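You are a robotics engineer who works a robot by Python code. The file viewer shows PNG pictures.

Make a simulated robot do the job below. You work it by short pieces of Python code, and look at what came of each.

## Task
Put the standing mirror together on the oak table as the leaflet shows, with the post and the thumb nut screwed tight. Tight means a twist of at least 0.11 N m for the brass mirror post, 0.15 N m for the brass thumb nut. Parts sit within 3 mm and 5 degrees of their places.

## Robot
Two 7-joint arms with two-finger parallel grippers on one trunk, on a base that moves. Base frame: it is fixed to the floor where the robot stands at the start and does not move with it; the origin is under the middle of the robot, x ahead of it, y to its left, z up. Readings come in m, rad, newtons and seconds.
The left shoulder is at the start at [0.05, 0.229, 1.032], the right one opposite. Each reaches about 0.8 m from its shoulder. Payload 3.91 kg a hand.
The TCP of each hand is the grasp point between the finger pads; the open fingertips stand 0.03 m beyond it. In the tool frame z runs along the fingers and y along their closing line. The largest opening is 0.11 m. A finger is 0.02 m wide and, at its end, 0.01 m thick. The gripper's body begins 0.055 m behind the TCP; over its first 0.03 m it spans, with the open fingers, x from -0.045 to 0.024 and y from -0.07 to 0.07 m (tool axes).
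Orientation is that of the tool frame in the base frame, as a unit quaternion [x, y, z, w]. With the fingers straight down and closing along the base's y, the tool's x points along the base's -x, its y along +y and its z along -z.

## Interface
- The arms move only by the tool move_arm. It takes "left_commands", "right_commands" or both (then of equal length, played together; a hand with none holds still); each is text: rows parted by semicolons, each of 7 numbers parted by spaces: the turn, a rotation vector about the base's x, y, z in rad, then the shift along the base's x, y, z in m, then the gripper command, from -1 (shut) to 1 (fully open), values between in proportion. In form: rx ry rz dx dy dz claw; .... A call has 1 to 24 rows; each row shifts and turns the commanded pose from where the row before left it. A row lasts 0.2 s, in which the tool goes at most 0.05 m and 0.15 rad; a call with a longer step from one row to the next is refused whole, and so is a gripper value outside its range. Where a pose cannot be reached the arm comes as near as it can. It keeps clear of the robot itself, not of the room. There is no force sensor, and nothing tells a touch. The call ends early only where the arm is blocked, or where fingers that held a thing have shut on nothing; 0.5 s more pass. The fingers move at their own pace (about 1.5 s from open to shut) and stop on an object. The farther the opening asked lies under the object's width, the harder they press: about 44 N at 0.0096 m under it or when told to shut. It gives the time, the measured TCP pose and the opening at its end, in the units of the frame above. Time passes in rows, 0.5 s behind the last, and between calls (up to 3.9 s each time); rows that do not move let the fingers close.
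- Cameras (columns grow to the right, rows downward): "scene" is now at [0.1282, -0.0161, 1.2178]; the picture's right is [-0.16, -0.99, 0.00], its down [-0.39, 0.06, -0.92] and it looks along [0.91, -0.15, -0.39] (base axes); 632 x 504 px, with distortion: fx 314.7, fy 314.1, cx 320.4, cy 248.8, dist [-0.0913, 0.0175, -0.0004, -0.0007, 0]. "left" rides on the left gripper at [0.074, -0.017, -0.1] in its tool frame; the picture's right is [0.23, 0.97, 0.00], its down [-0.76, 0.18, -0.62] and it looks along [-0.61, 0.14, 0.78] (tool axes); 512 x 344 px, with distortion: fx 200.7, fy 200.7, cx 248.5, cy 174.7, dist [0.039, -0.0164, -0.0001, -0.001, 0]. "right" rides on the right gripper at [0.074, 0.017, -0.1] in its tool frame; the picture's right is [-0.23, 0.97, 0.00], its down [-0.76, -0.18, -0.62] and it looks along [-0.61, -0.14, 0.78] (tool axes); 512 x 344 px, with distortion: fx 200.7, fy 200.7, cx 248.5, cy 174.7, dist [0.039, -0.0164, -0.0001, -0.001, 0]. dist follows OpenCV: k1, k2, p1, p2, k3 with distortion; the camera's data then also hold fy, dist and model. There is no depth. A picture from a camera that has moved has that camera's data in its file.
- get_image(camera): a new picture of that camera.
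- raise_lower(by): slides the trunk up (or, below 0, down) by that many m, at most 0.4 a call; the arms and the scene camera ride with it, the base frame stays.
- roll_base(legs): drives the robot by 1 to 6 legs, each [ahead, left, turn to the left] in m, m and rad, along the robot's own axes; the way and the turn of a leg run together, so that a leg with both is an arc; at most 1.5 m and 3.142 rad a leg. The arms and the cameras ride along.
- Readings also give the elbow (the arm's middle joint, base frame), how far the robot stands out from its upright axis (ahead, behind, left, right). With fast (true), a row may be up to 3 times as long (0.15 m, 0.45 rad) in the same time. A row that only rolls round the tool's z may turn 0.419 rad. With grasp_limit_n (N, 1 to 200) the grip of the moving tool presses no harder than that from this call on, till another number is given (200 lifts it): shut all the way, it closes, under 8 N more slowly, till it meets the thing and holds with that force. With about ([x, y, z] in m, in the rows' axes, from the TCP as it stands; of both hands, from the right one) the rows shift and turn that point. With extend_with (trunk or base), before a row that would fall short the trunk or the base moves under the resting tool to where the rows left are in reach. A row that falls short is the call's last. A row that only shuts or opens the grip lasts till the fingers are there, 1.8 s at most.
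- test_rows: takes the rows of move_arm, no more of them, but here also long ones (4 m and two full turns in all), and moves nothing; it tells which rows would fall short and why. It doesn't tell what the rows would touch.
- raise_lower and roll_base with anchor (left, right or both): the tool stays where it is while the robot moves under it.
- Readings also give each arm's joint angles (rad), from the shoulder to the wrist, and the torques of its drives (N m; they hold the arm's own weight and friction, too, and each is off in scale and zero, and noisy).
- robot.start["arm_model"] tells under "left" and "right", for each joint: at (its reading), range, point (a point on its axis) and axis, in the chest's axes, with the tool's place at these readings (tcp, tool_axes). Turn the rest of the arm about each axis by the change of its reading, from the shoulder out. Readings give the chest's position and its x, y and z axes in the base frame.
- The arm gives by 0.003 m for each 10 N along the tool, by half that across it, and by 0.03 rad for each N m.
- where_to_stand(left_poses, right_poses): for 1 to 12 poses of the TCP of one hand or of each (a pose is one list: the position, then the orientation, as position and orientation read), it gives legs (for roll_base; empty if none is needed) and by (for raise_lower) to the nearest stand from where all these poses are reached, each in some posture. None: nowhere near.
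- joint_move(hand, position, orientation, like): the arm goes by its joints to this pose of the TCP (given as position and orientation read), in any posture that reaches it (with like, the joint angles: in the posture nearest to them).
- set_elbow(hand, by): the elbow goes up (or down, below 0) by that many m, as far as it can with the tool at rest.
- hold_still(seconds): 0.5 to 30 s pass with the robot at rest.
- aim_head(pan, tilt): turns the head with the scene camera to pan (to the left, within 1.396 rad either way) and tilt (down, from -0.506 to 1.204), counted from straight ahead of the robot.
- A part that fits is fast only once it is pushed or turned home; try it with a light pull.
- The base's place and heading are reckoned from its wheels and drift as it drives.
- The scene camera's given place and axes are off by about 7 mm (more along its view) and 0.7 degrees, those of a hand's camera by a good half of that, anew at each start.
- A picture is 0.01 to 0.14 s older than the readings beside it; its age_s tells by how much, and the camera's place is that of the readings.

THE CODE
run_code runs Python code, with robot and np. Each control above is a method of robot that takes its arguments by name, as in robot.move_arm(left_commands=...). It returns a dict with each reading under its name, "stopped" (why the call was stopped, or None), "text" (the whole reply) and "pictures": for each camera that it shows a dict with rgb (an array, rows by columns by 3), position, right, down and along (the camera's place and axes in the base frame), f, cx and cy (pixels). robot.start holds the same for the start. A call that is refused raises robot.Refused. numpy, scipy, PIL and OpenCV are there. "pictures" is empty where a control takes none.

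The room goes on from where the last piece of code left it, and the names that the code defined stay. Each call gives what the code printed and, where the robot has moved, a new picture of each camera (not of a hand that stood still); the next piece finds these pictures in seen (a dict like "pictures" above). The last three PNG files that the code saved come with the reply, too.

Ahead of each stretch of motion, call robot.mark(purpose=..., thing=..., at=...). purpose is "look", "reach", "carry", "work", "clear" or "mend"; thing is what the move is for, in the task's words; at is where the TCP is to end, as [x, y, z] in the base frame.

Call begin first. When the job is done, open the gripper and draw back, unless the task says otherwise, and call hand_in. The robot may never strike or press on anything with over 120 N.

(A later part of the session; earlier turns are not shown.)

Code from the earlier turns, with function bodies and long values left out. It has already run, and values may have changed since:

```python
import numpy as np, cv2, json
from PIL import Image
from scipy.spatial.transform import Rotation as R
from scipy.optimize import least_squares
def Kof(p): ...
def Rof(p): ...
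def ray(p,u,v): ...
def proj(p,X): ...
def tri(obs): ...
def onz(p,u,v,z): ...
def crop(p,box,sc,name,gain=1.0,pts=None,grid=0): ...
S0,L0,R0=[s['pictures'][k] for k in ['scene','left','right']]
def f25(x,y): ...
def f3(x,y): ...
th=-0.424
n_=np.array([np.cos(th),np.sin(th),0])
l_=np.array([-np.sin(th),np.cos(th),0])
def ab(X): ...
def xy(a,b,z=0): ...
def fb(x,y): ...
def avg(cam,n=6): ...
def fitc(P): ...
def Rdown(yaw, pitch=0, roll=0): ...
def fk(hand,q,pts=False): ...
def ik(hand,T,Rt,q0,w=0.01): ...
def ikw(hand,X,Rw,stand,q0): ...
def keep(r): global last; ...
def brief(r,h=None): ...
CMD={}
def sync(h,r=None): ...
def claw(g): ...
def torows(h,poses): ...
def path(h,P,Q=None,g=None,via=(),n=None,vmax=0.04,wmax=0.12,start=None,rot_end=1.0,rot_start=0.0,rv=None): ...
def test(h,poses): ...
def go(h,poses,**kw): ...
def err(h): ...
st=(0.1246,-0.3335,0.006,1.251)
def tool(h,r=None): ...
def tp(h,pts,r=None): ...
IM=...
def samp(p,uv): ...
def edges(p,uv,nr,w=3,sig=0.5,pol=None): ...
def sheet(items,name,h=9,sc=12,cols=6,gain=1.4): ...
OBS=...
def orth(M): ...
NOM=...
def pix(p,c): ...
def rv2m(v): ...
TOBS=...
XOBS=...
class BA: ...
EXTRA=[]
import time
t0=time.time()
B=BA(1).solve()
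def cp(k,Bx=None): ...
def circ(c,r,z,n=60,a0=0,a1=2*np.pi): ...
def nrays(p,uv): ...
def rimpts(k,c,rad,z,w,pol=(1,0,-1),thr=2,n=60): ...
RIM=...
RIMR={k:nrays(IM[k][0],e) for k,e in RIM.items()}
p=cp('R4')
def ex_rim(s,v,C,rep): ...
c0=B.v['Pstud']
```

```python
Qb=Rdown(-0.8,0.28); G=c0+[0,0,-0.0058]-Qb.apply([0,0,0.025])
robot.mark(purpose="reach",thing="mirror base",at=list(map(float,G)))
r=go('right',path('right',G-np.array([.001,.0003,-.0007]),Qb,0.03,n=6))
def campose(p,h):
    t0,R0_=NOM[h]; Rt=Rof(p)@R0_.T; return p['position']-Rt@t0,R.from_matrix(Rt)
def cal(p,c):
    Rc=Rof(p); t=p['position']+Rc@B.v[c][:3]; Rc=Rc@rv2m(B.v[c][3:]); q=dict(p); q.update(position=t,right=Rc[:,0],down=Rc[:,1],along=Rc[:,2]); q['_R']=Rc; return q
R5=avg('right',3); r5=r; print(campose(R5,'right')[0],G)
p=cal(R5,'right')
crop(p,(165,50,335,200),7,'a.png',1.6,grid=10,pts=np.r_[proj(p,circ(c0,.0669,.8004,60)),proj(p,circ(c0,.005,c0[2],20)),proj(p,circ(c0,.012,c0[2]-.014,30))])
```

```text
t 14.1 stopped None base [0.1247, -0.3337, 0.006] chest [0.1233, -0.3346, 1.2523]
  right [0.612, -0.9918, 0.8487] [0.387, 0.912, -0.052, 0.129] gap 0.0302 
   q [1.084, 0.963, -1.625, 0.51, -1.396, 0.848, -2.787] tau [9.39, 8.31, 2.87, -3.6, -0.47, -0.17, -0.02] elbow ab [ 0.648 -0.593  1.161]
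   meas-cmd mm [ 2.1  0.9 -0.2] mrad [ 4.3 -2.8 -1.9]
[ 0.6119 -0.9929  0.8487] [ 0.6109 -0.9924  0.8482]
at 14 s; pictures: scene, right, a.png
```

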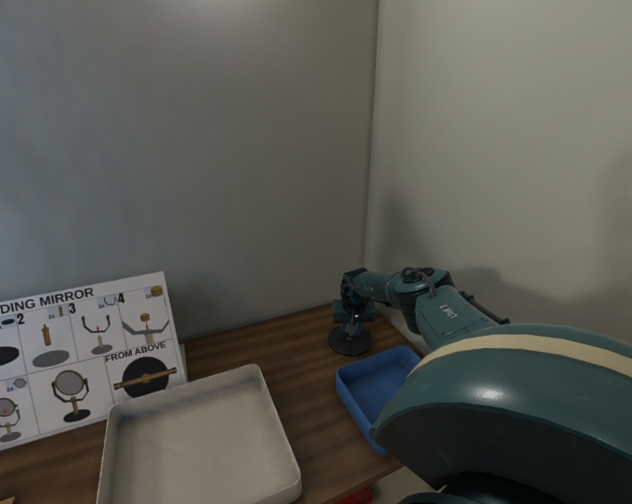

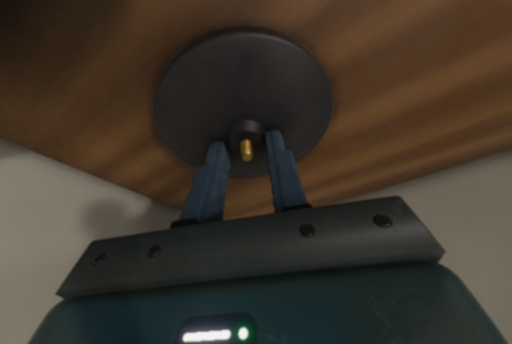

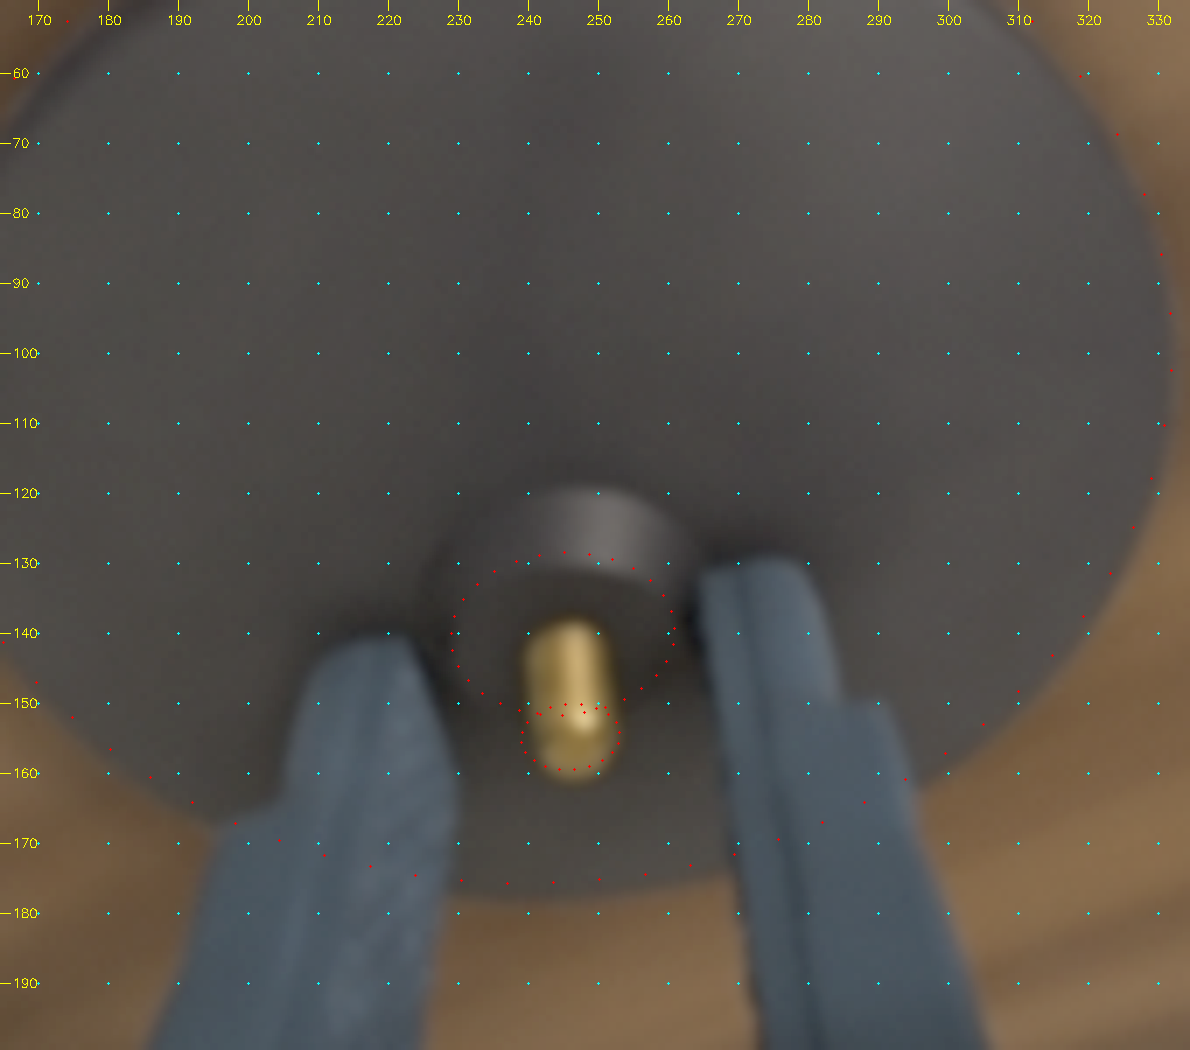

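```python
def addim(k,p,c,stn):
    IM[k]=(p,c,stn); B.add('n'+k,np.zeros(6),[.0004]*3+[.0003 if c=='scene' else .0012]*3)
    if 'st%d'%stn not in B.v: B.add('st%d'%stn,np.zeros(3),[.008,.008,.01])
addim('R5',R5,'right',1)
OBS['stud']['R5']=(246.6,156.5)
TOBS+= [('right','tip',-1,.0302,(222.5,139.9)),('right','tip',1,.0302,(264.2,131.1))]
RIM['R5']=rimpts('R5',c0,0.0669,0.8004,4,pol=(1,0.3,-0.5),thr=1.5); RIMR['R5']=nrays(R5,RIM['R5'])
B.solve(False); print(B.v['Pstud'],B.v['PtBR'],B.v['PbFR'],B.v['disc'],B.v['eb'],B.v['nR5'],B.v['nR4'])
c0=B.v['Pstud']
for k,uv in [('R5',(245.5,138.3)),('R4',(240.5,117))]:
    o,d=ray(cp(k),*uv); dh=np.linalg.norm(d[:2]); lam=(np.linalg.norm(c0[:2]-o[:2])-0.0047)/dh; print('stud foot z',o[2]+lam*d[2])
t,Rt=B.toolpose('R5'); print('low corner',t+Rt@[.009,0,.03],'stud top in tool',Rt.T@(c0-t))
```

```text
[ 0.6158 -0.997   0.831 ] [ 0.7318 -1.216   0.7981] [ 0.6165 -0.1618  0.8045] [0.0667 0.0039] [0.3497] [-0.0003  0.0002 -0.0005  0.0013  0.0011 -0.0001] [ 0.0001  0.0002 -0.      0.0005 -0.0002  0.0002]
stud foot z 0.8175445289238061
stud foot z 0.8158712434891887
low corner [ 0.6113 -0.9923  0.8168] stud top in tool [-0.0011  0.      0.0181]
at 14 s; pictures: none, as the robot has not moved
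```

```python
P=CMD['right']['p']+[0,0,0.0008]
r=go('right',[(P,Qb,0.02),(P,Qb,0.0)])
R6=r['pictures'].get('right'); r6=r
assert 0.004<r['right_finger_gap']<0.012
robot.mark(purpose="carry",thing="mirror base",at=list(map(float,xy(0.70,0.025,0.85))))
r=go('right',path('right',P+xy(-0.005,0.005,0.05),n=5))
```

```text
t 15.0 stopped None base [0.1247, -0.3336, 0.006] chest [0.1243, -0.3337, 1.2511]
  right [0.6115, -0.9904, 0.8528] [0.387, 0.912, -0.053, 0.129] gap 0.0071 
   q [1.094, 0.972, -1.628, 0.525, -1.405, 0.855, -2.775] tau [7.88, 7.24, 1.46, -3.19, -0.6, -0.19, 0.09] elbow ab [ 0.648 -0.593  1.162]
   meas-cmd mm [1.6 2.3 3.1] mrad [ 2.4 -2.1 -2.2]
STOPPED time_s: 16.3
left_position: [0.6401, -0.1759, 1.2881]
left_orientation: [-0.003, 1.0, 0.001, 0.0]
left_finger_gap: 0.1101
left_joint angles: [1.953, 0.45, -1.443, 1.21, -1.337, 1.958, -2.314]
left_joint torques: [12.95, -1.36, 4.68, -0.73, -0.15, -0.03, 0.25]
left_elbow: [0.4385, 0.0113, 1.3604]
right_position: [0.6069, -0.9866, 0.8999]
right_orientation: [0.386, 0.912, -0.055, 0.127]
right_finger_gap: 0.0001
right_joint angles: [1.216, 1.126, -1.67, 0.801, -1.532, 0.922, -2.613]
right_joint torques: [10.43, 5.14, 4.76, -2.79, -0.09, -0.14, -0.04]
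right_elbow: [0.3168, -0.8325, 1.1998]
right joints allow a turn about the tool's z of: [5.585, -0.349]
trunk travel left (down, up): [-0.471, 0.032]
robot x, y, heading: [0.1247, -0.3337, 0.006]
stands out: [0.565, 0.295, 0.413, 0.697]
chest position: [0.1246, -0.3361, 1.2509]
chest axes: [[1.0, 0.0051, 0.0002], [-0.0051, 1.0, -0.0002], [-0.0002, 0.0002, 1.0]]
head pan, tilt: [-0.85, 0.45]
stopped in row 5 (right hand): the held thing left the tool; the commanded pose is now the measured one
t 16.3 stopped stopped in row 5 (right hand): the held thing left the tool; the commanded pose is now the measured one base [0.1247, -0.3337, 0.006] chest [0.1246, -0.3361, 1.2509]
  right [0.6069, -0.9866, 0.8999] [0.386, 0.912, -0.055, 0.127] gap 0.0001 
   q [1.216, 1.126, -1.67, 0.801, -1.532, 0.922, -2.613] tau [10.43, 5.14, 4.76, -2.79, -0.09, -0.14, -0.04] elbow ab [ 0.631 -0.628  1.2  ]
   meas-cmd mm [-0.5 -0.5  0.2] mrad [ 0.1  3.2 -1.1]
at 16 s; pictures: scene, right
```

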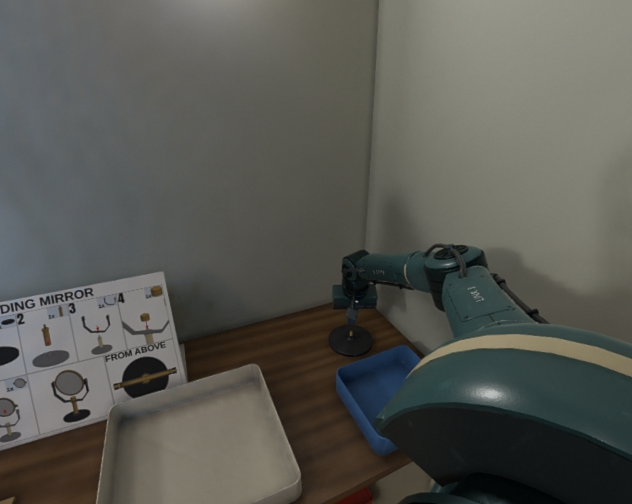

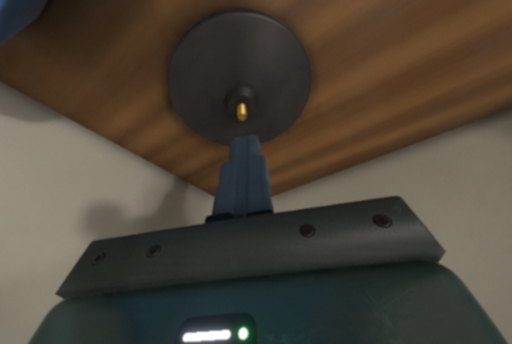

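```python
R7=avg('right',3); r7=last; sync('right'); CMD['right']['g']=0
print(r6['text'])
print(campose(R6,'right')[0],R6['age_s'])
p=cal(R6,'right')
crop(p,(185,90,305,200),10,'a.png',1.9,grid=10,pts=np.r_[proj(p,circ(c0,.0667,.802,60)),proj(p,circ(c0,.005,c0[2],20))])
p=cal(R7,'right')
crop(p,(155,0,325,170),7,'b.png',1.9,grid=10,pts=np.r_[proj(p,circ(c0,.0667,.802,60)),proj(p,circ(c0,.005,c0[2],20))])
```

```text
time_s: 15.0
left_position: [0.641, -0.1749, 1.2892]
left_orientation: [-0.003, 1.0, 0.0, 0.0]
left_finger_gap: 0.1101
left_joint angles: [1.953, 0.45, -1.443, 1.21, -1.337, 1.958, -2.314]
left_joint torques: [13.3, -1.77, 4.45, -1.12, -0.1, -0.06, 0.22]
left_elbow: [0.4386, 0.0141, 1.3635]
right_position: [0.6115, -0.9904, 0.8528]
right_orientation: [0.387, 0.912, -0.053, 0.129]
right_finger_gap: 0.0071
right_joint angles: [1.094, 0.972, -1.628, 0.525, -1.405, 0.855, -2.775]
right_joint torques: [7.88, 7.24, 1.46, -3.19, -0.6, -0.19, 0.09]
right_elbow: [0.3465, -0.8072, 1.1624]
right joints allow a turn about the tool's z of: [5.76, -0.175]
trunk travel left (down, up): [-0.472, 0.031]
robot x, y, heading: [0.1247, -0.3336, 0.006]
stands out: [0.564, 0.295, 0.414, 0.703]
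chest position: [0.1243, -0.3337, 1.2511]
chest axes: [[1.0, 0.0053, 0.0008], [-0.0053, 1.0, -0.0012], [-0.0008, 0.0012, 1.0]]
head pan, tilt: [-0.85, 0.45]
Traceback (most recent call last):
  File "code26", line 4, in <module>
    print(campose(R6,'right')[0],R6['age_s'])
          ~~~~~~~^^^^^^^^^^^^
  File "code23", line 6, in campose
    t0,R0_=NOM[h]; Rt=Rof(p)@R0_.T; return p['position']-Rt@t0,R.from_matrix(Rt)
                      ~~~^^^
  File "code3", line 7, in Rof
    M=np.array([p['right'],p['down'],p['along']],float).T
                ~^^^^^^^^^
TypeError: 'NoneType' object is not subscriptable
at 16 s; pictures: none, as the robot has not moved
```

```python
p=cal(R7,'right')
crop(p,(155,0,325,170),7,'b.png',1.9,grid=10,pts=np.r_[proj(p,circ(c0,.0667,.802,60)),proj(p,circ(c0,.005,c0[2],20))])
crop(p,(205,75,285,225),8,'a.png',1.9,grid=10)
def jac(h,q):
    T,M=fk(h,q); J=np.zeros((6,7))
    for i in range(7):
        qq=np.array(q,float); qq[i]+=1e-5; T2,M2=fk(h,qq); J[:3,i]=(T2-T)/1e-5; J[3:,i]=R.from_matrix(M2@M.T).as_rotvec()/1e-5
    return J
J=jac('right',r6['right_joint angles']); print(J)
for rr in [r5,r6]:
    T,M=fk('right',rr['right_joint angles']); print(T,rr['chest axes'])
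```

```text
[[ 0.3984 -0.3819  0.2179  0.1501  0.0628 -0.167   0.    ]
 [ 0.     -0.5688  0.0872  0.3842  0.1281  0.0766  0.    ]
 [ 0.4345  0.1972  0.1436 -0.101  -0.0137 -0.0485  0.    ]
 [-0.     -0.4588  0.5008  0.5     0.7875  0.438   0.1895]
 [-1.      0.     -0.826   0.0322 -0.4328  0.8939 -0.1957]
 [-0.     -0.8885 -0.2586  0.8654 -0.4389 -0.0956 -0.9622]]
[ 0.484  -0.6586 -0.4024] [[1.0, 0.0053, 0.0002], [-0.0053, 1.0, -0.0004], [-0.0002, 0.0004, 1.0]]
[ 0.4845 -0.6588 -0.3984] [[1.0, 0.0053, 0.0008], [-0.0053, 1.0, -0.0012], [-0.0008, 0.0012, 1.0]]
at 16 s; pictures: b.png, a.png
```

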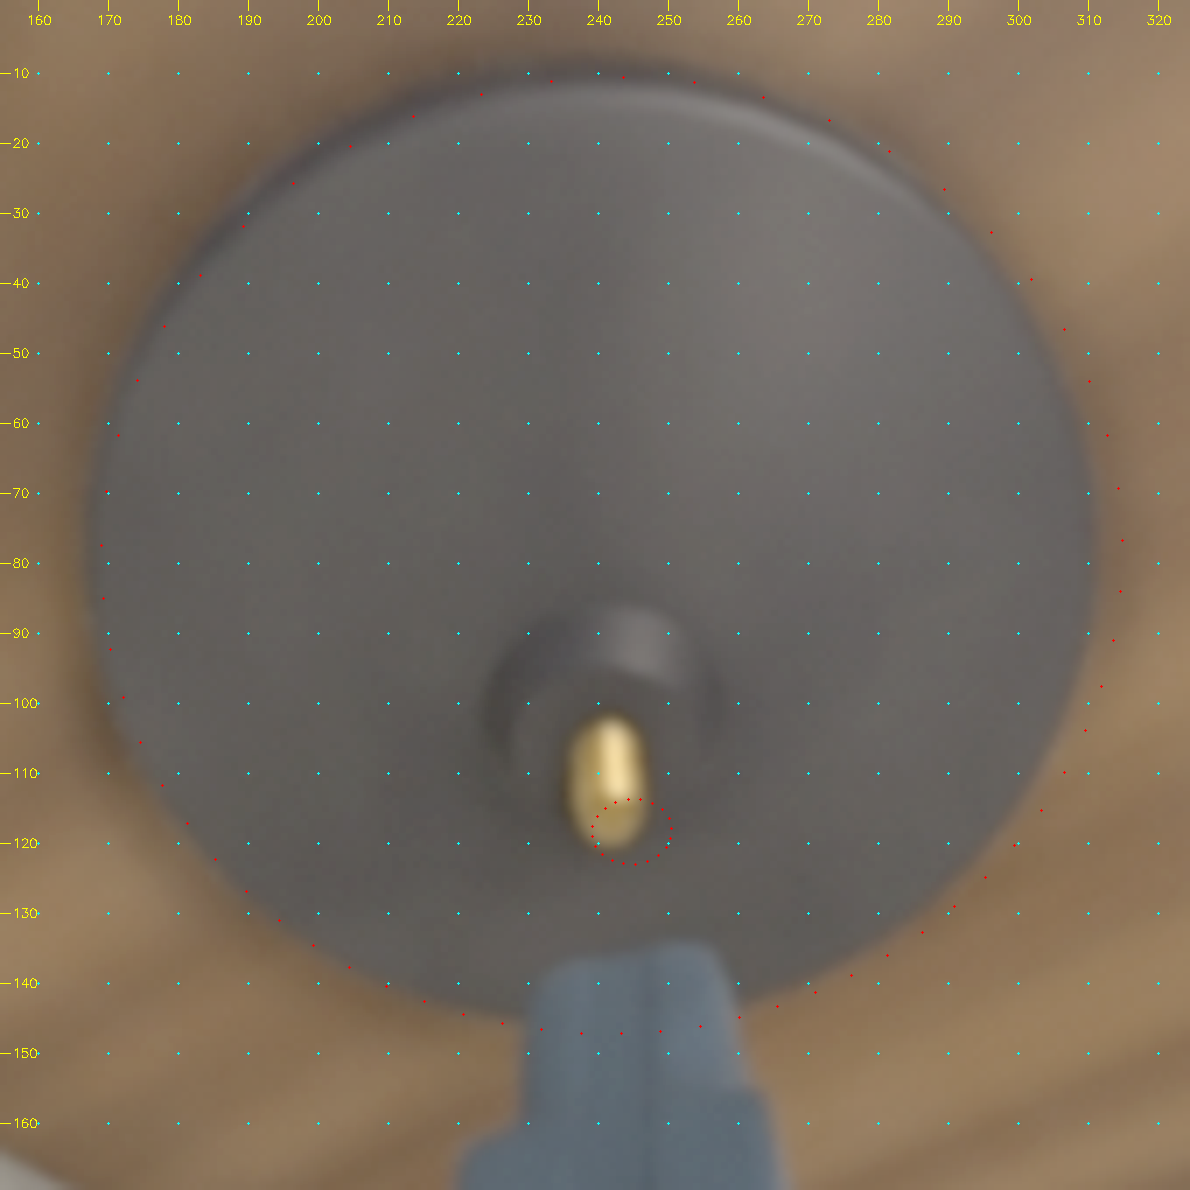

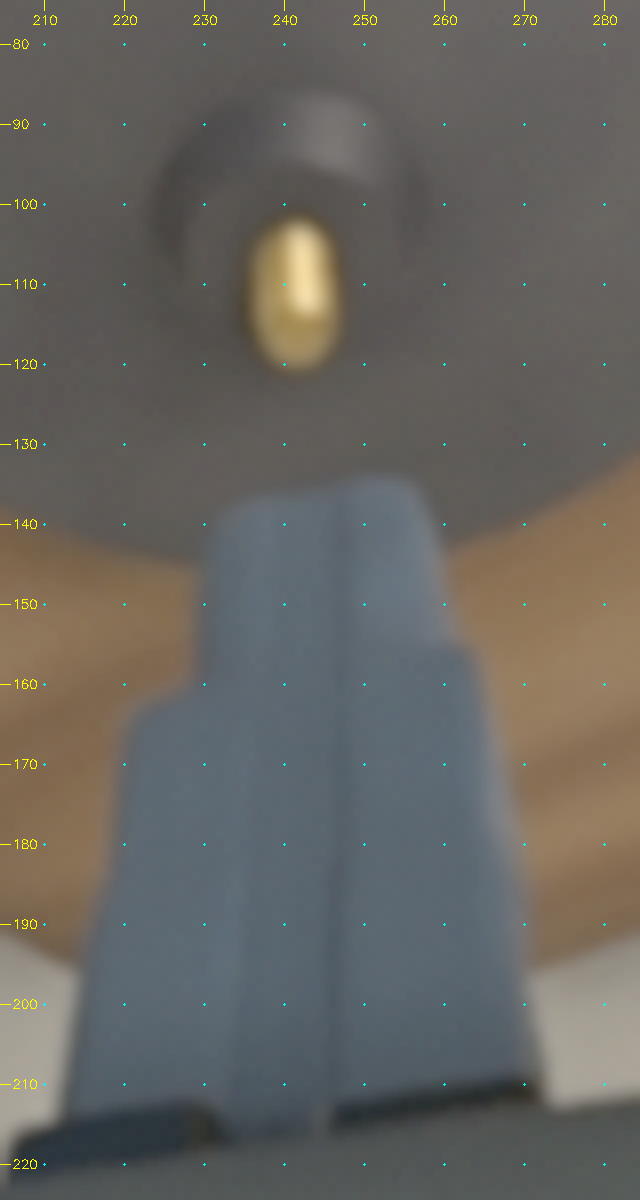

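```python
def ortho(p,z,a0,a1,b0,b1,name=None,res=0.0005,gain=1.3,grid=0.05):
    A,Bb=np.meshgrid(np.arange(a1,a0,-res),np.arange(b1,b0,-res),indexing='ij')
    X=A[...,None]*n_+Bb[...,None]*l_+[0,0,z]
    c=(X.reshape(-1,3)-p['position'])@Rof(p); uv=pix(p,c); uv[(c[:,2]<.01)|(np.hypot(c[:,0],c[:,1])>1.7*c[:,2])]=-10; uv=uv.reshape(*A.shape,2).astype(np.float32)
    im=cv2.remap(p['rgb'],uv[...,0],uv[...,1],cv2.INTER_CUBIC); im=(255*(im/255.)**(1/gain)).astype(np.uint8)
    if name:
        for a in np.arange(np.ceil(a0/grid)*grid,a1,grid):
            y=int((a1-a)/res); cv2.putText(im,'%.2f'%a,(2,y+4),0,.42,(255,255,0),1)
            for b in np.arange(np.ceil(b0/grid)*grid,b1,grid):
                x=int((b1-b)/res); cv2.circle(im,(x,y),1,(0,255,255),-1); cv2.putText(im,'%.2f'%b,(x-18,12),0,.42,(255,255,0),1)
        Image.fromarray(im).save(name)
    return im
ortho(cp('R3'),0.798,0.55,1.15,-0.85,0.15,'a.png',res=0.0007)
ortho(cp('S3'),0.798,0.55,1.15,-0.85,0.15,'b.png',res=0.0007)
ortho(cp('L3'),0.8045,0.58,0.95,-0.1,0.5,'c.png',res=0.0004)
cur=np.array(last['robot x, y, heading'])
for hand in ['left','right']:
  for a,b in [(0.95,-0.1),(1.0,-0.2),(1.05,-0.3),(1.1,-0.3),(1.2,-0.1)]:
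    w=robot.where_to_stand(**{hand+'_poses':[list(map(float,np.r_[xy(a,b,0.9),Rdown(-0.8).as_quat()]))]})
    c=cur.copy()
    if w.get('legs') is None: print(hand,a,b,w['text']); continue
    for lg in w['legs']:
        c[:2]+=R.from_euler('z',c[2]).apply([lg[0],lg[1],0])[:2]; c[2]+=lg[2]
    print(hand,a,b,ab(np.r_[c[:2],0])[:2],round(c[2]-th,2),w['by'])
```

```text
left 0.95 -0.1 [ 0.2822 -0.321 ] -0.62 -0.1
left 1.0 -0.2 [ 0.2879 -0.1534] -1.14 -0.1
left 1.05 -0.3 [ 0.2879 -0.1534] -1.14 -0.1
left 1.1 -0.3 legs: None
by: None
left 1.2 -0.1 legs: None
by: None
right 0.95 -0.1 [ 0.2879 -0.1534] 0.95 -0.1
right 1.0 -0.2 [ 0.2879 -0.1534] 0.95 -0.1
right 1.05 -0.3 [ 0.3135 -0.3892] 1.48 -0.1
right 1.1 -0.3 [ 0.3135 -0.3892] 1.48 -0.1
right 1.2 -0.1 legs: None
by: None
at 16 s; pictures: scene, a.png, b.png, c.png
```

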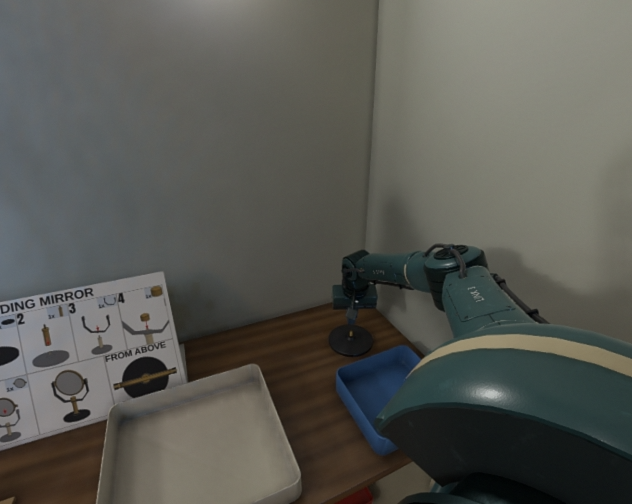

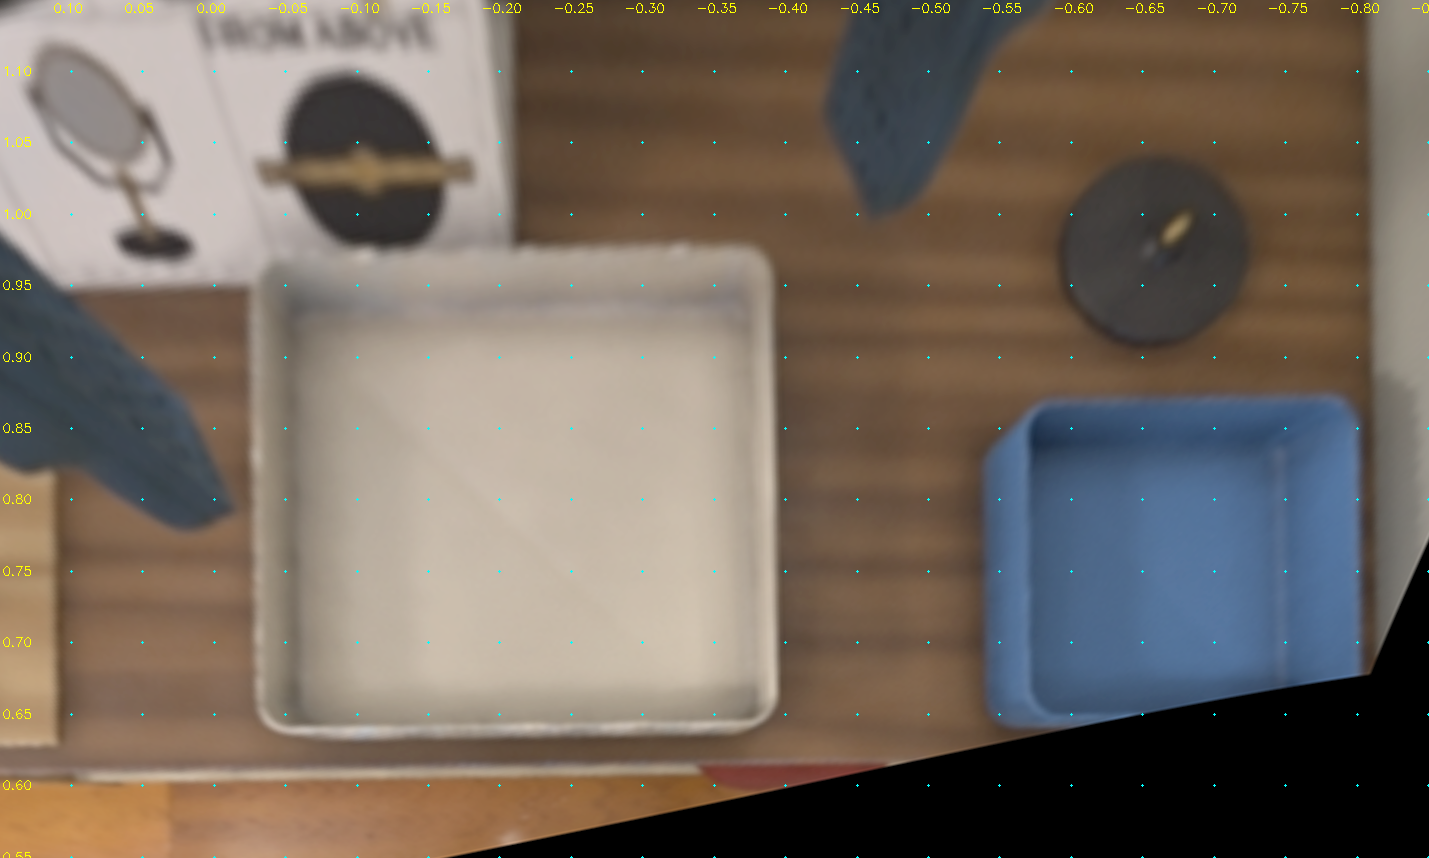

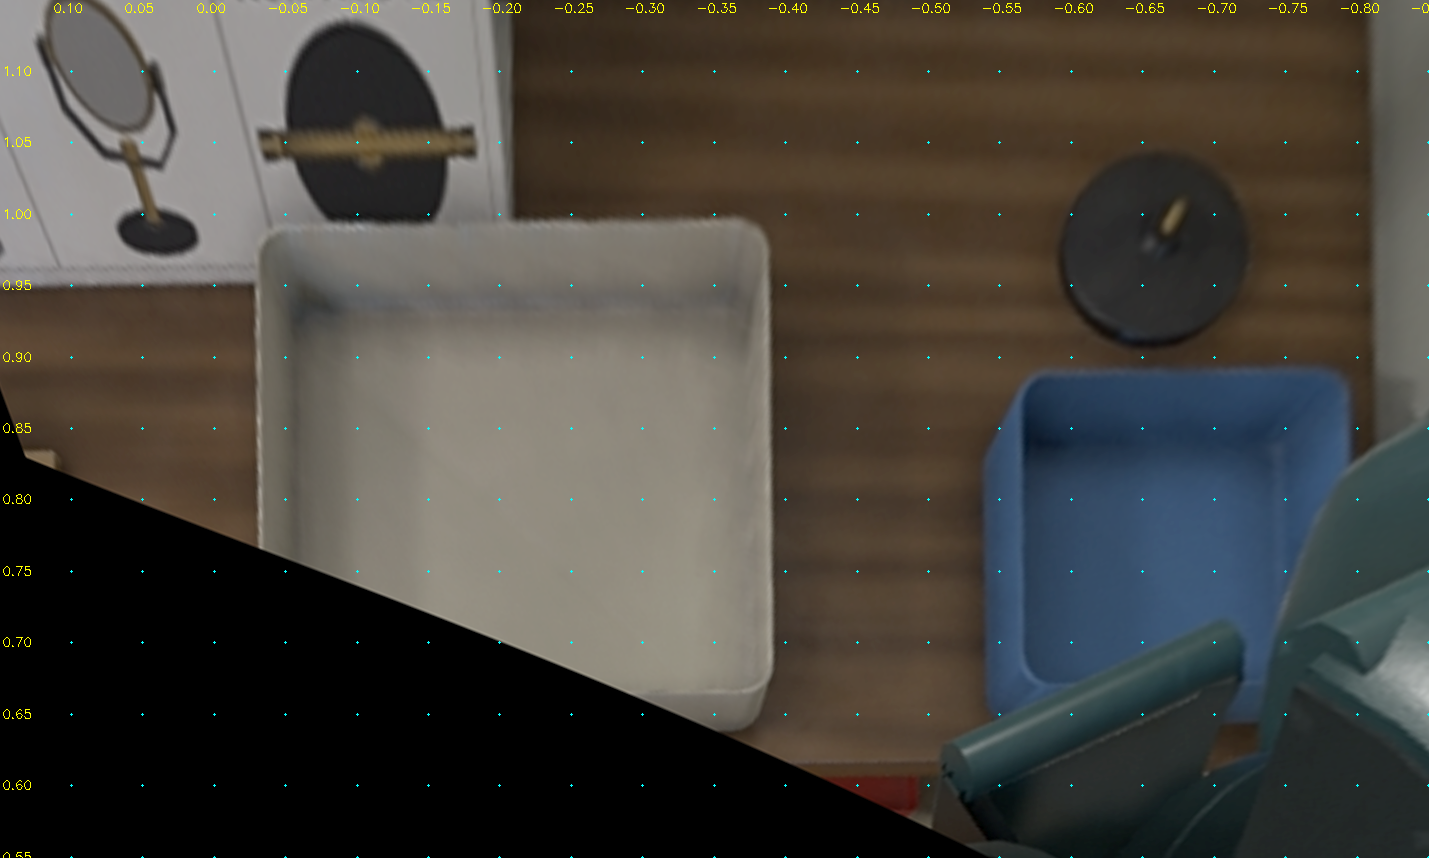

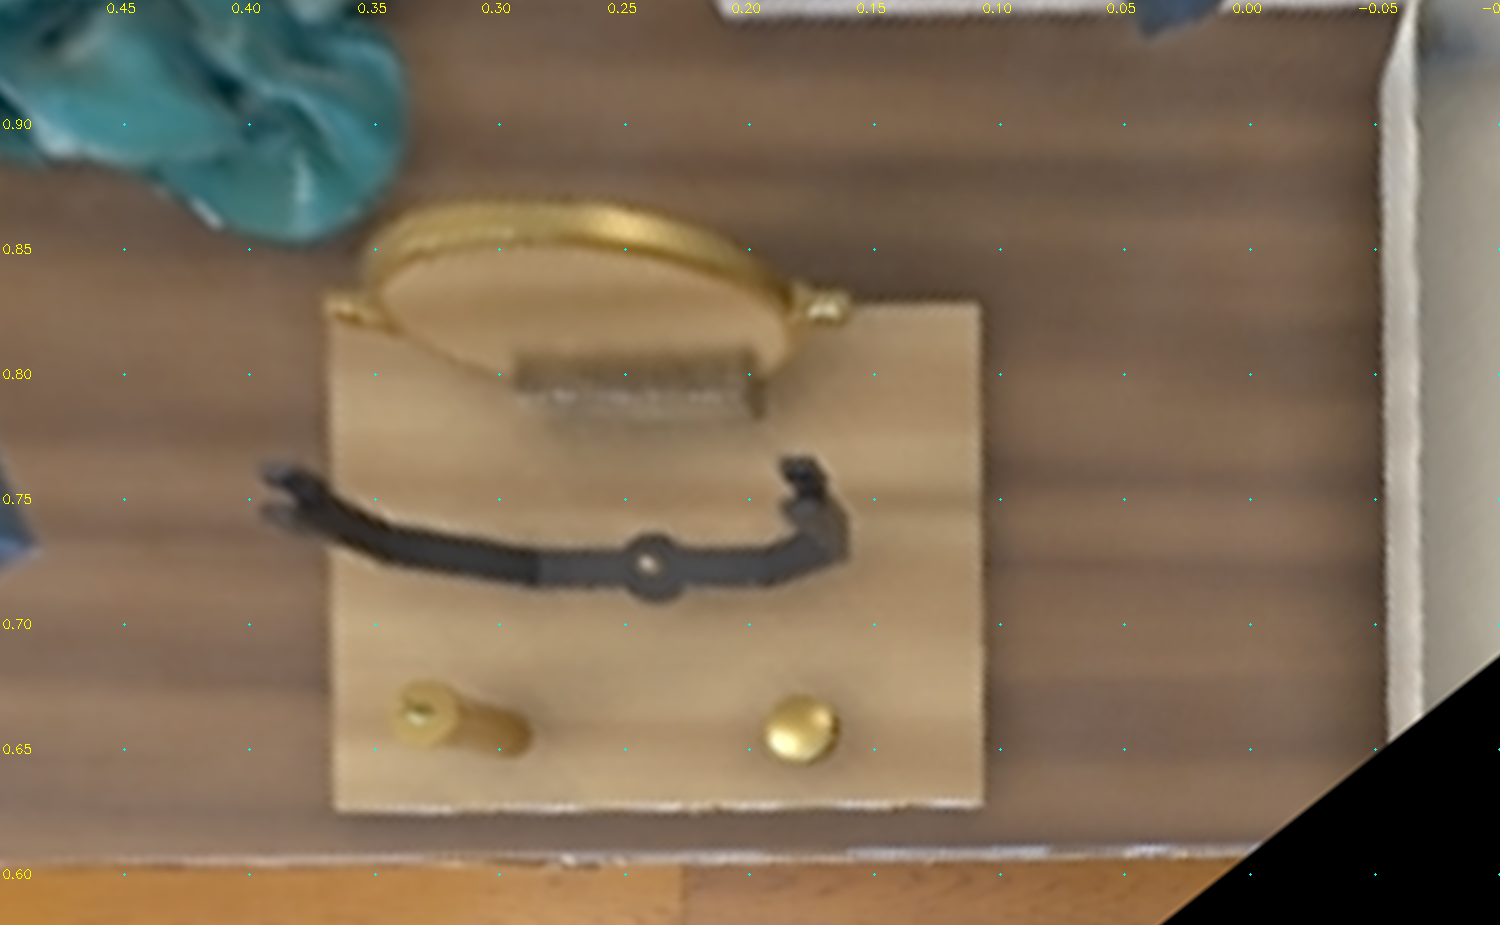

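```python
qL=np.array(last['left_joint angles'])
T_={'post':(0.655,0.297,0.875),'yoke':(0.722,0.238,0.836),'nut':(0.657,0.177,0.838),'mirror':(0.792,0.24,0.955),'mirrorup':(0.792,0.24,1.15),'sitepost':(0.71,-0.456,0.885),'sitenut':(0.71,-0.456,0.925),'sitemir':(0.71,-0.456,1.06),'siteup':(0.71,-0.456,1.15)}
for a0,b0,h,z in [(0.27,-0.2,-1.05,1.15),(0.27,-0.15,-1.2,1.15),(0.27,-0.15,-1.2,1.25)]:
    c=xy(a0,b0); print(a0,b0,h,z)
    for k,v in T_.items():
        q0=qL.copy(); q0[6]=0
        best=None
        for yaw in [th,th+np.pi]:
            q,e1,e2,PP=ikw('left',xy(*v),Rdown(yaw),(c[0],c[1],h,z),q0)
            print('  ',k,round(yaw-th,2),q.round(2),round(e1,4),round(e2,3),ab(PP[3]).round(2))
```

```text
0.27 -0.2 -1.05 1.15
   post 0.0 [ 1.23  2.43 -1.85  1.88 -1.57  1.02 -3.  ] 0.003 0.126 [0.4  0.26 1.22]
   post 3.14 [ 1.73  2.54 -1.82  1.81 -1.74  1.44 -0.09] 0.0 0.0 [0.36 0.25 1.11]
   yoke 0.0 [ 1.56  2.25 -1.97  1.78 -1.66  1.17 -2.96] 0.0 0.0 [0.45 0.27 1.14]
   yoke 3.14 [ 1.67  2.28 -1.99  1.78 -1.71  1.25  0.17] 0.0 0.0 [0.44 0.27 1.12]
   nut 0.0 [ 1.37  2.36 -1.97  2.13 -1.75  1.04 -2.72] 0.0 0.0 [0.41 0.26 1.18]
   nut 3.14 [ 1.63  2.45 -2.02  2.13 -1.84  1.25  0.37] 0.0 0.0 [0.39 0.26 1.13]
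   mirror 0.0 [ 1.72  2.11 -1.64  1.63 -1.65  1.64 -3.  ] 0.0 0.0 [0.49 0.26 1.13]
   mirror 3.14 [ 1.79  2.11 -1.66  1.63 -1.68  1.67  0.14] 0.0 0.0 [0.49 0.26 1.12]
   mirrorup 0.0 [ 1.19  2.04 -0.8   1.44 -1.45  2.01 -3.  ] 0.0008 0.021 [0.52 0.25 1.21]
   mirrorup 3.14 [ 1.18  2.04 -0.8   1.43 -1.45  2.01  0.11] 0.0 0.0 [0.52 0.25 1.21]
   sitepost 0.0 [ 1.48  0.31 -1.68  1.38 -1.63  1.42 -1.43] 0.0 0.0 [ 0.73 -0.16  1.12]
   sitepost 3.14 [ 1.43  0.31 -1.61  1.38 -1.69  1.47  1.71] 0.0 0.0 [ 0.73 -0.16  1.11]
   sitenut 0.0 [ 1.54  0.32 -1.63  1.4  -1.59  1.5  -1.43] 0.0 0.0 [ 0.73 -0.16  1.14]
   sitenut 3.14 [ 1.52  0.32 -1.6   1.4  -1.61  1.51  1.72] 0.0 0.0 [ 0.73 -0.16  1.13]
   sitemir 0.0 [ 1.72  0.3  -1.47  1.36 -1.46  1.74 -1.44] 0.0 0.0 [ 0.73 -0.16  1.2 ]
   sitemir 3.14 [ 1.8   0.3  -1.6   1.36 -1.36  1.66  1.69] 0.0 0.0 [ 0.73 -0.16  1.22]
   siteup 0.0 [ 1.85  0.23 -1.38  1.2  -1.4   1.9  -1.49] 0.0 0.0 [ 0.71 -0.17  1.24]
   siteup 3.14 [ 1.97  0.24 -1.58  1.2  -1.24  1.79  1.62] 0.0 0.0 [ 0.71 -0.16  1.27]
0.27 -0.15 -1.2 1.15
   post 0.0 [ 1.05  2.57 -1.95  1.98 -1.47  0.82 -3.  ] 0.0023 0.093 [0.44 0.26 1.27]
   post 3.14 [ 1.03  2.57 -1.97  1.93 -1.29  0.79 -0.07] 0.0 0.0 [0.44 0.26 1.27]
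   yoke 0.0 [ 1.5   2.44 -1.98  1.91 -1.68  1.13 -2.88] 0.0 0.0 [0.46 0.29 1.16]
   yoke 3.14 [ 1.67  2.5  -1.98  1.91 -1.77  1.27  0.24] 0.0 0.0 [0.44 0.29 1.12]
   nut 0.0 [ 1.25  2.49 -2.02  2.24 -1.79  0.91 -2.6 ] 0.0 0.001 [0.45 0.28 1.22]
   nut 3.14 [ 1.44  2.57 -2.04  2.24 -1.84  1.08  0.49] 0.0 0.0 [0.42 0.28 1.17]
   mirror 0.0 [ 1.72  2.32 -1.61  1.77 -1.66  1.66 -2.92] 0.0 0.0 [0.5  0.29 1.12]
   mirror 3.14 [ 1.82  2.32 -1.62  1.77 -1.71  1.73  0.21] 0.0 0.0 [0.5  0.28 1.1 ]
   mirrorup 0.0 [ 1.3   2.23 -0.91  1.57 -1.39  2.01 -2.93] 0.0 0.0 [0.52 0.28 1.21]
   mirrorup 3.14 [ 1.3   2.23 -0.91  1.57 -1.39  2.01  0.21] 0.0 0.0 [0.52 0.28 1.21]
   sitepost 0.0 [ 1.48  0.37 -1.67  1.34 -1.62  1.42 -1.39] 0.0 0.0 [ 0.74 -0.16  1.12]
   sitepost 3.14 [ 1.44  0.37 -1.61  1.34 -1.67  1.46  1.74] 0.0 0.0 [ 0.74 -0.16  1.11]
   sitenut 0.0 [ 1.53  0.38 -1.63  1.36 -1.59  1.49 -1.39] 0.0 0.0 [ 0.74 -0.16  1.14]
   sitenut 3.14 [ 1.52  0.38 -1.61  1.36 -1.61  1.51  1.75] 0.0 0.0 [ 0.74 -0.16  1.13]
   sitemir 0.0 [ 1.72  0.36 -1.48  1.31 -1.47  1.74 -1.4 ] 0.0 0.0 [ 0.74 -0.16  1.2 ]
   sitemir 3.14 [ 1.8   0.37 -1.6   1.31 -1.38  1.67  1.73] 0.0 0.0 [ 0.74 -0.16  1.22]
   siteup 0.0 [ 1.86  0.3  -1.41  1.15 -1.41  1.91 -1.46] 0.0 0.0 [ 0.72 -0.17  1.24]
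   siteup 3.14 [ 1.96  0.3  -1.59  1.15 -1.27  1.81  1.66] 0.0 0.0 [ 0.72 -0.17  1.26]
0.27 -0.15 -1.2 1.25
   post 0.0 [ 1.27  2.39 -2.26  1.81 -1.57  0.65 -3.  ] 0.0008 0.037 [0.47 0.28 1.3 ]
   post 3.14 [ 1.54  2.57 -2.2   1.78 -1.7   0.94  0.03] 0.0 0.0 [0.41 0.28 1.25]
   yoke 0.0 [ 1.45  2.18 -2.34  1.72 -1.65  0.71 -2.81] 0.0 0.001 [0.53 0.28 1.26]
   yoke 3.14 [ 1.64  2.29 -2.35  1.72 -1.76  0.87  0.3 ] 0.0 0.0 [0.5  0.29 1.22]
   nut 0.0 [ 0.63  1.94 -2.03  2.04 -2.28  0.25 -1.8 ] 0.0 0.001 [0.63 0.23 1.32]
   nut 3.14 [ 1.64  2.44 -2.41  2.04 -2.06  0.91  0.57] 0.0 0.0 [0.45 0.29 1.22]
   mirror 0.0 [ 1.62  2.27 -1.91  1.71 -1.64  1.27 -2.91] 0.0 0.0 [0.51 0.29 1.24]
   mirror 3.14 [ 1.71  2.29 -1.92  1.71 -1.7   1.34  0.22] 0.0 0.0 [0.5  0.29 1.22]
   mirrorup 0.0 [ 1.8   2.24 -1.33  1.72 -1.66  2.01 -2.91] 0.0 0.0 [0.52 0.28 1.21]
   mirrorup 3.14 [ 1.8   2.24 -1.33  1.72 -1.66  2.01  0.23] 0.0 0.0 [0.52 0.28 1.21]
   sitepost 0.0 [ 1.33  0.31 -1.76  1.19 -1.69  1.24 -1.44] 0.0 0.0 [ 0.73 -0.17  1.17]
   sitepost 3.14 [ 1.25  0.32 -1.63  1.19 -1.8   1.32  1.69] 0.0 0.0 [ 0.72 -0.17  1.15]
   sitenut 0.0 [ 1.39  0.34 -1.73  1.26 -1.67  1.31 -1.42] 0.0 0.0 [ 0.73 -0.17  1.19]
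   sitenut 3.14 [ 1.32  0.35 -1.62  1.26 -1.76  1.38  1.72] 0.0 0.0 [ 0.73 -0.16  1.18]
   sitemir 0.0 [ 1.58  0.39 -1.59  1.37 -1.56  1.56 -1.39] 0.0 0.0 [ 0.75 -0.16  1.25]
   sitemir 3.14 [ 1.59  0.39 -1.6   1.37 -1.55  1.55  1.76] 0.0 0.0 [ 0.75 -0.16  1.26]
   siteup 0.0 [ 1.71  0.37 -1.49  1.32 -1.48  1.73 -1.4 ] 0.0 0.0 [ 0.74 -0.16  1.29]
   siteup 3.14 [ 1.78  0.37 -1.6   1.32 -1.4   1.66  1.73] 0.0 0.0 [ 0.74 -0.16  1.31]
at 16 s; pictures: none, as the robot has not moved
```

```python
p=cal(R7,'right'); c1=onz(p,241.4,116.3,0.831); print(c1,ab(c1),c1-c0)
Qb=Rdown(-0.85,0.29)
tipc=np.r_[c1[:2],0.8128]; G=tipc-Qb.apply([0,0,0.03])
def ppath(h,ps,stand):
    q=last[h+'_joint angles']
    for P,Q,g in ps:
        q,e1,e2,PP=ikw(h,P,Q,stand,q); print(ab(P).round(3),q.round(2),round(e1,4),round(e2,3),ab(PP[3]).round(3))
ps=path('right',G,Qb,0.045,n=7)
test('right',ps); ppath('right',ps[-2:],st)
```

```text
[ 0.6121 -0.9965  0.831 ] [ 0.9679 -0.6564  0.831 ] [-0.0036  0.0005 -0.    ]
every row is in reach
[ 0.96  -0.653  0.847] [ 1.08  1.   -1.64  0.58 -1.44  0.83 -2.68] 0.0 0.0 [ 0.643 -0.6    1.163]
[ 0.96  -0.653  0.842] [ 1.07  0.98 -1.63  0.55 -1.43  0.82 -2.69] 0.0 0.0 [ 0.644 -0.596  1.159]
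at 16 s; pictures: scene
```

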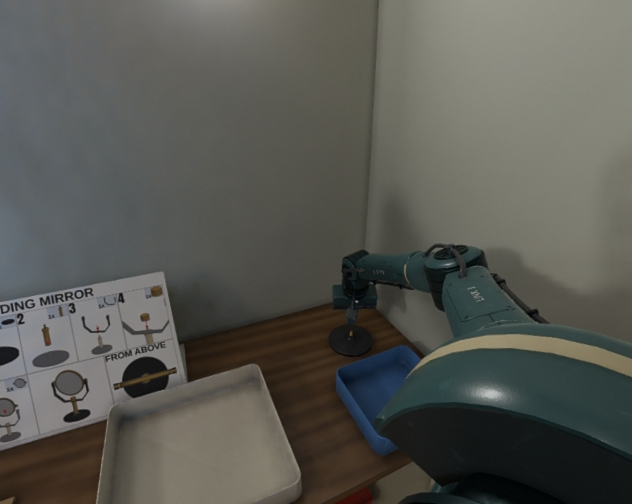

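```python
robot.mark(purpose="mend",thing="mirror base",at=list(map(float,G)))
r=go('right',path('right',G,Qb,0.045,n=8)); R8=avg('right',2); r8=r
print(campose(R8,'right')[0],G)
r=go('right',[(G,Qb,0.0)],grasp_limit_n=20); R9=avg('right',2); r9=r
print(campose(R9,'right')[0],G)
crop(R8,(190,95,300,195),9,'a.png',2.1,grid=10); crop(R9,(190,95,300,195),9,'b.png',2.1,grid=10)
```

```text
t 18.3 stopped None base [0.1247, -0.3336, 0.006] chest [0.1241, -0.3347, 1.2517]
  right [0.6073, -0.9901, 0.8466] [0.409, 0.901, -0.057, 0.132] gap 0.0445 
   q [1.077, 0.986, -1.632, 0.567, -1.436, 0.827, -2.684] tau [6.39, 4.65, 2.59, -1.73, -0.06, -0.45, 0.12] elbow ab [ 0.644 -0.6    1.161]
   meas-cmd mm [ 0.8 -0.1  5.1] mrad [ 4.6 -3.  -1.5]
[ 0.6074 -0.9911  0.8457] [ 0.6065 -0.99    0.8415]
t 20.8 stopped None base [0.1247, -0.3337, 0.006] chest [0.1213, -0.333, 1.2506]
  right [0.6071, -0.9879, 0.8534] [0.412, 0.899, -0.06, 0.135] gap 0.0219 
   q [1.089, 1.0, -1.639, 0.593, -1.456, 0.829, -2.655] tau [3.62, 3.94, 0.66, -1.75, -0.26, -0.33, 0.07] elbow ab [ 0.642 -0.602  1.164]
   meas-cmd mm [ 0.6  2.1 11.9] mrad [-2.7 -6.8 -9. ]
[ 0.6078 -0.99    0.8516] [ 0.6065 -0.99    0.8415]
at 21 s; pictures: scene, right, a.png, b.png
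```

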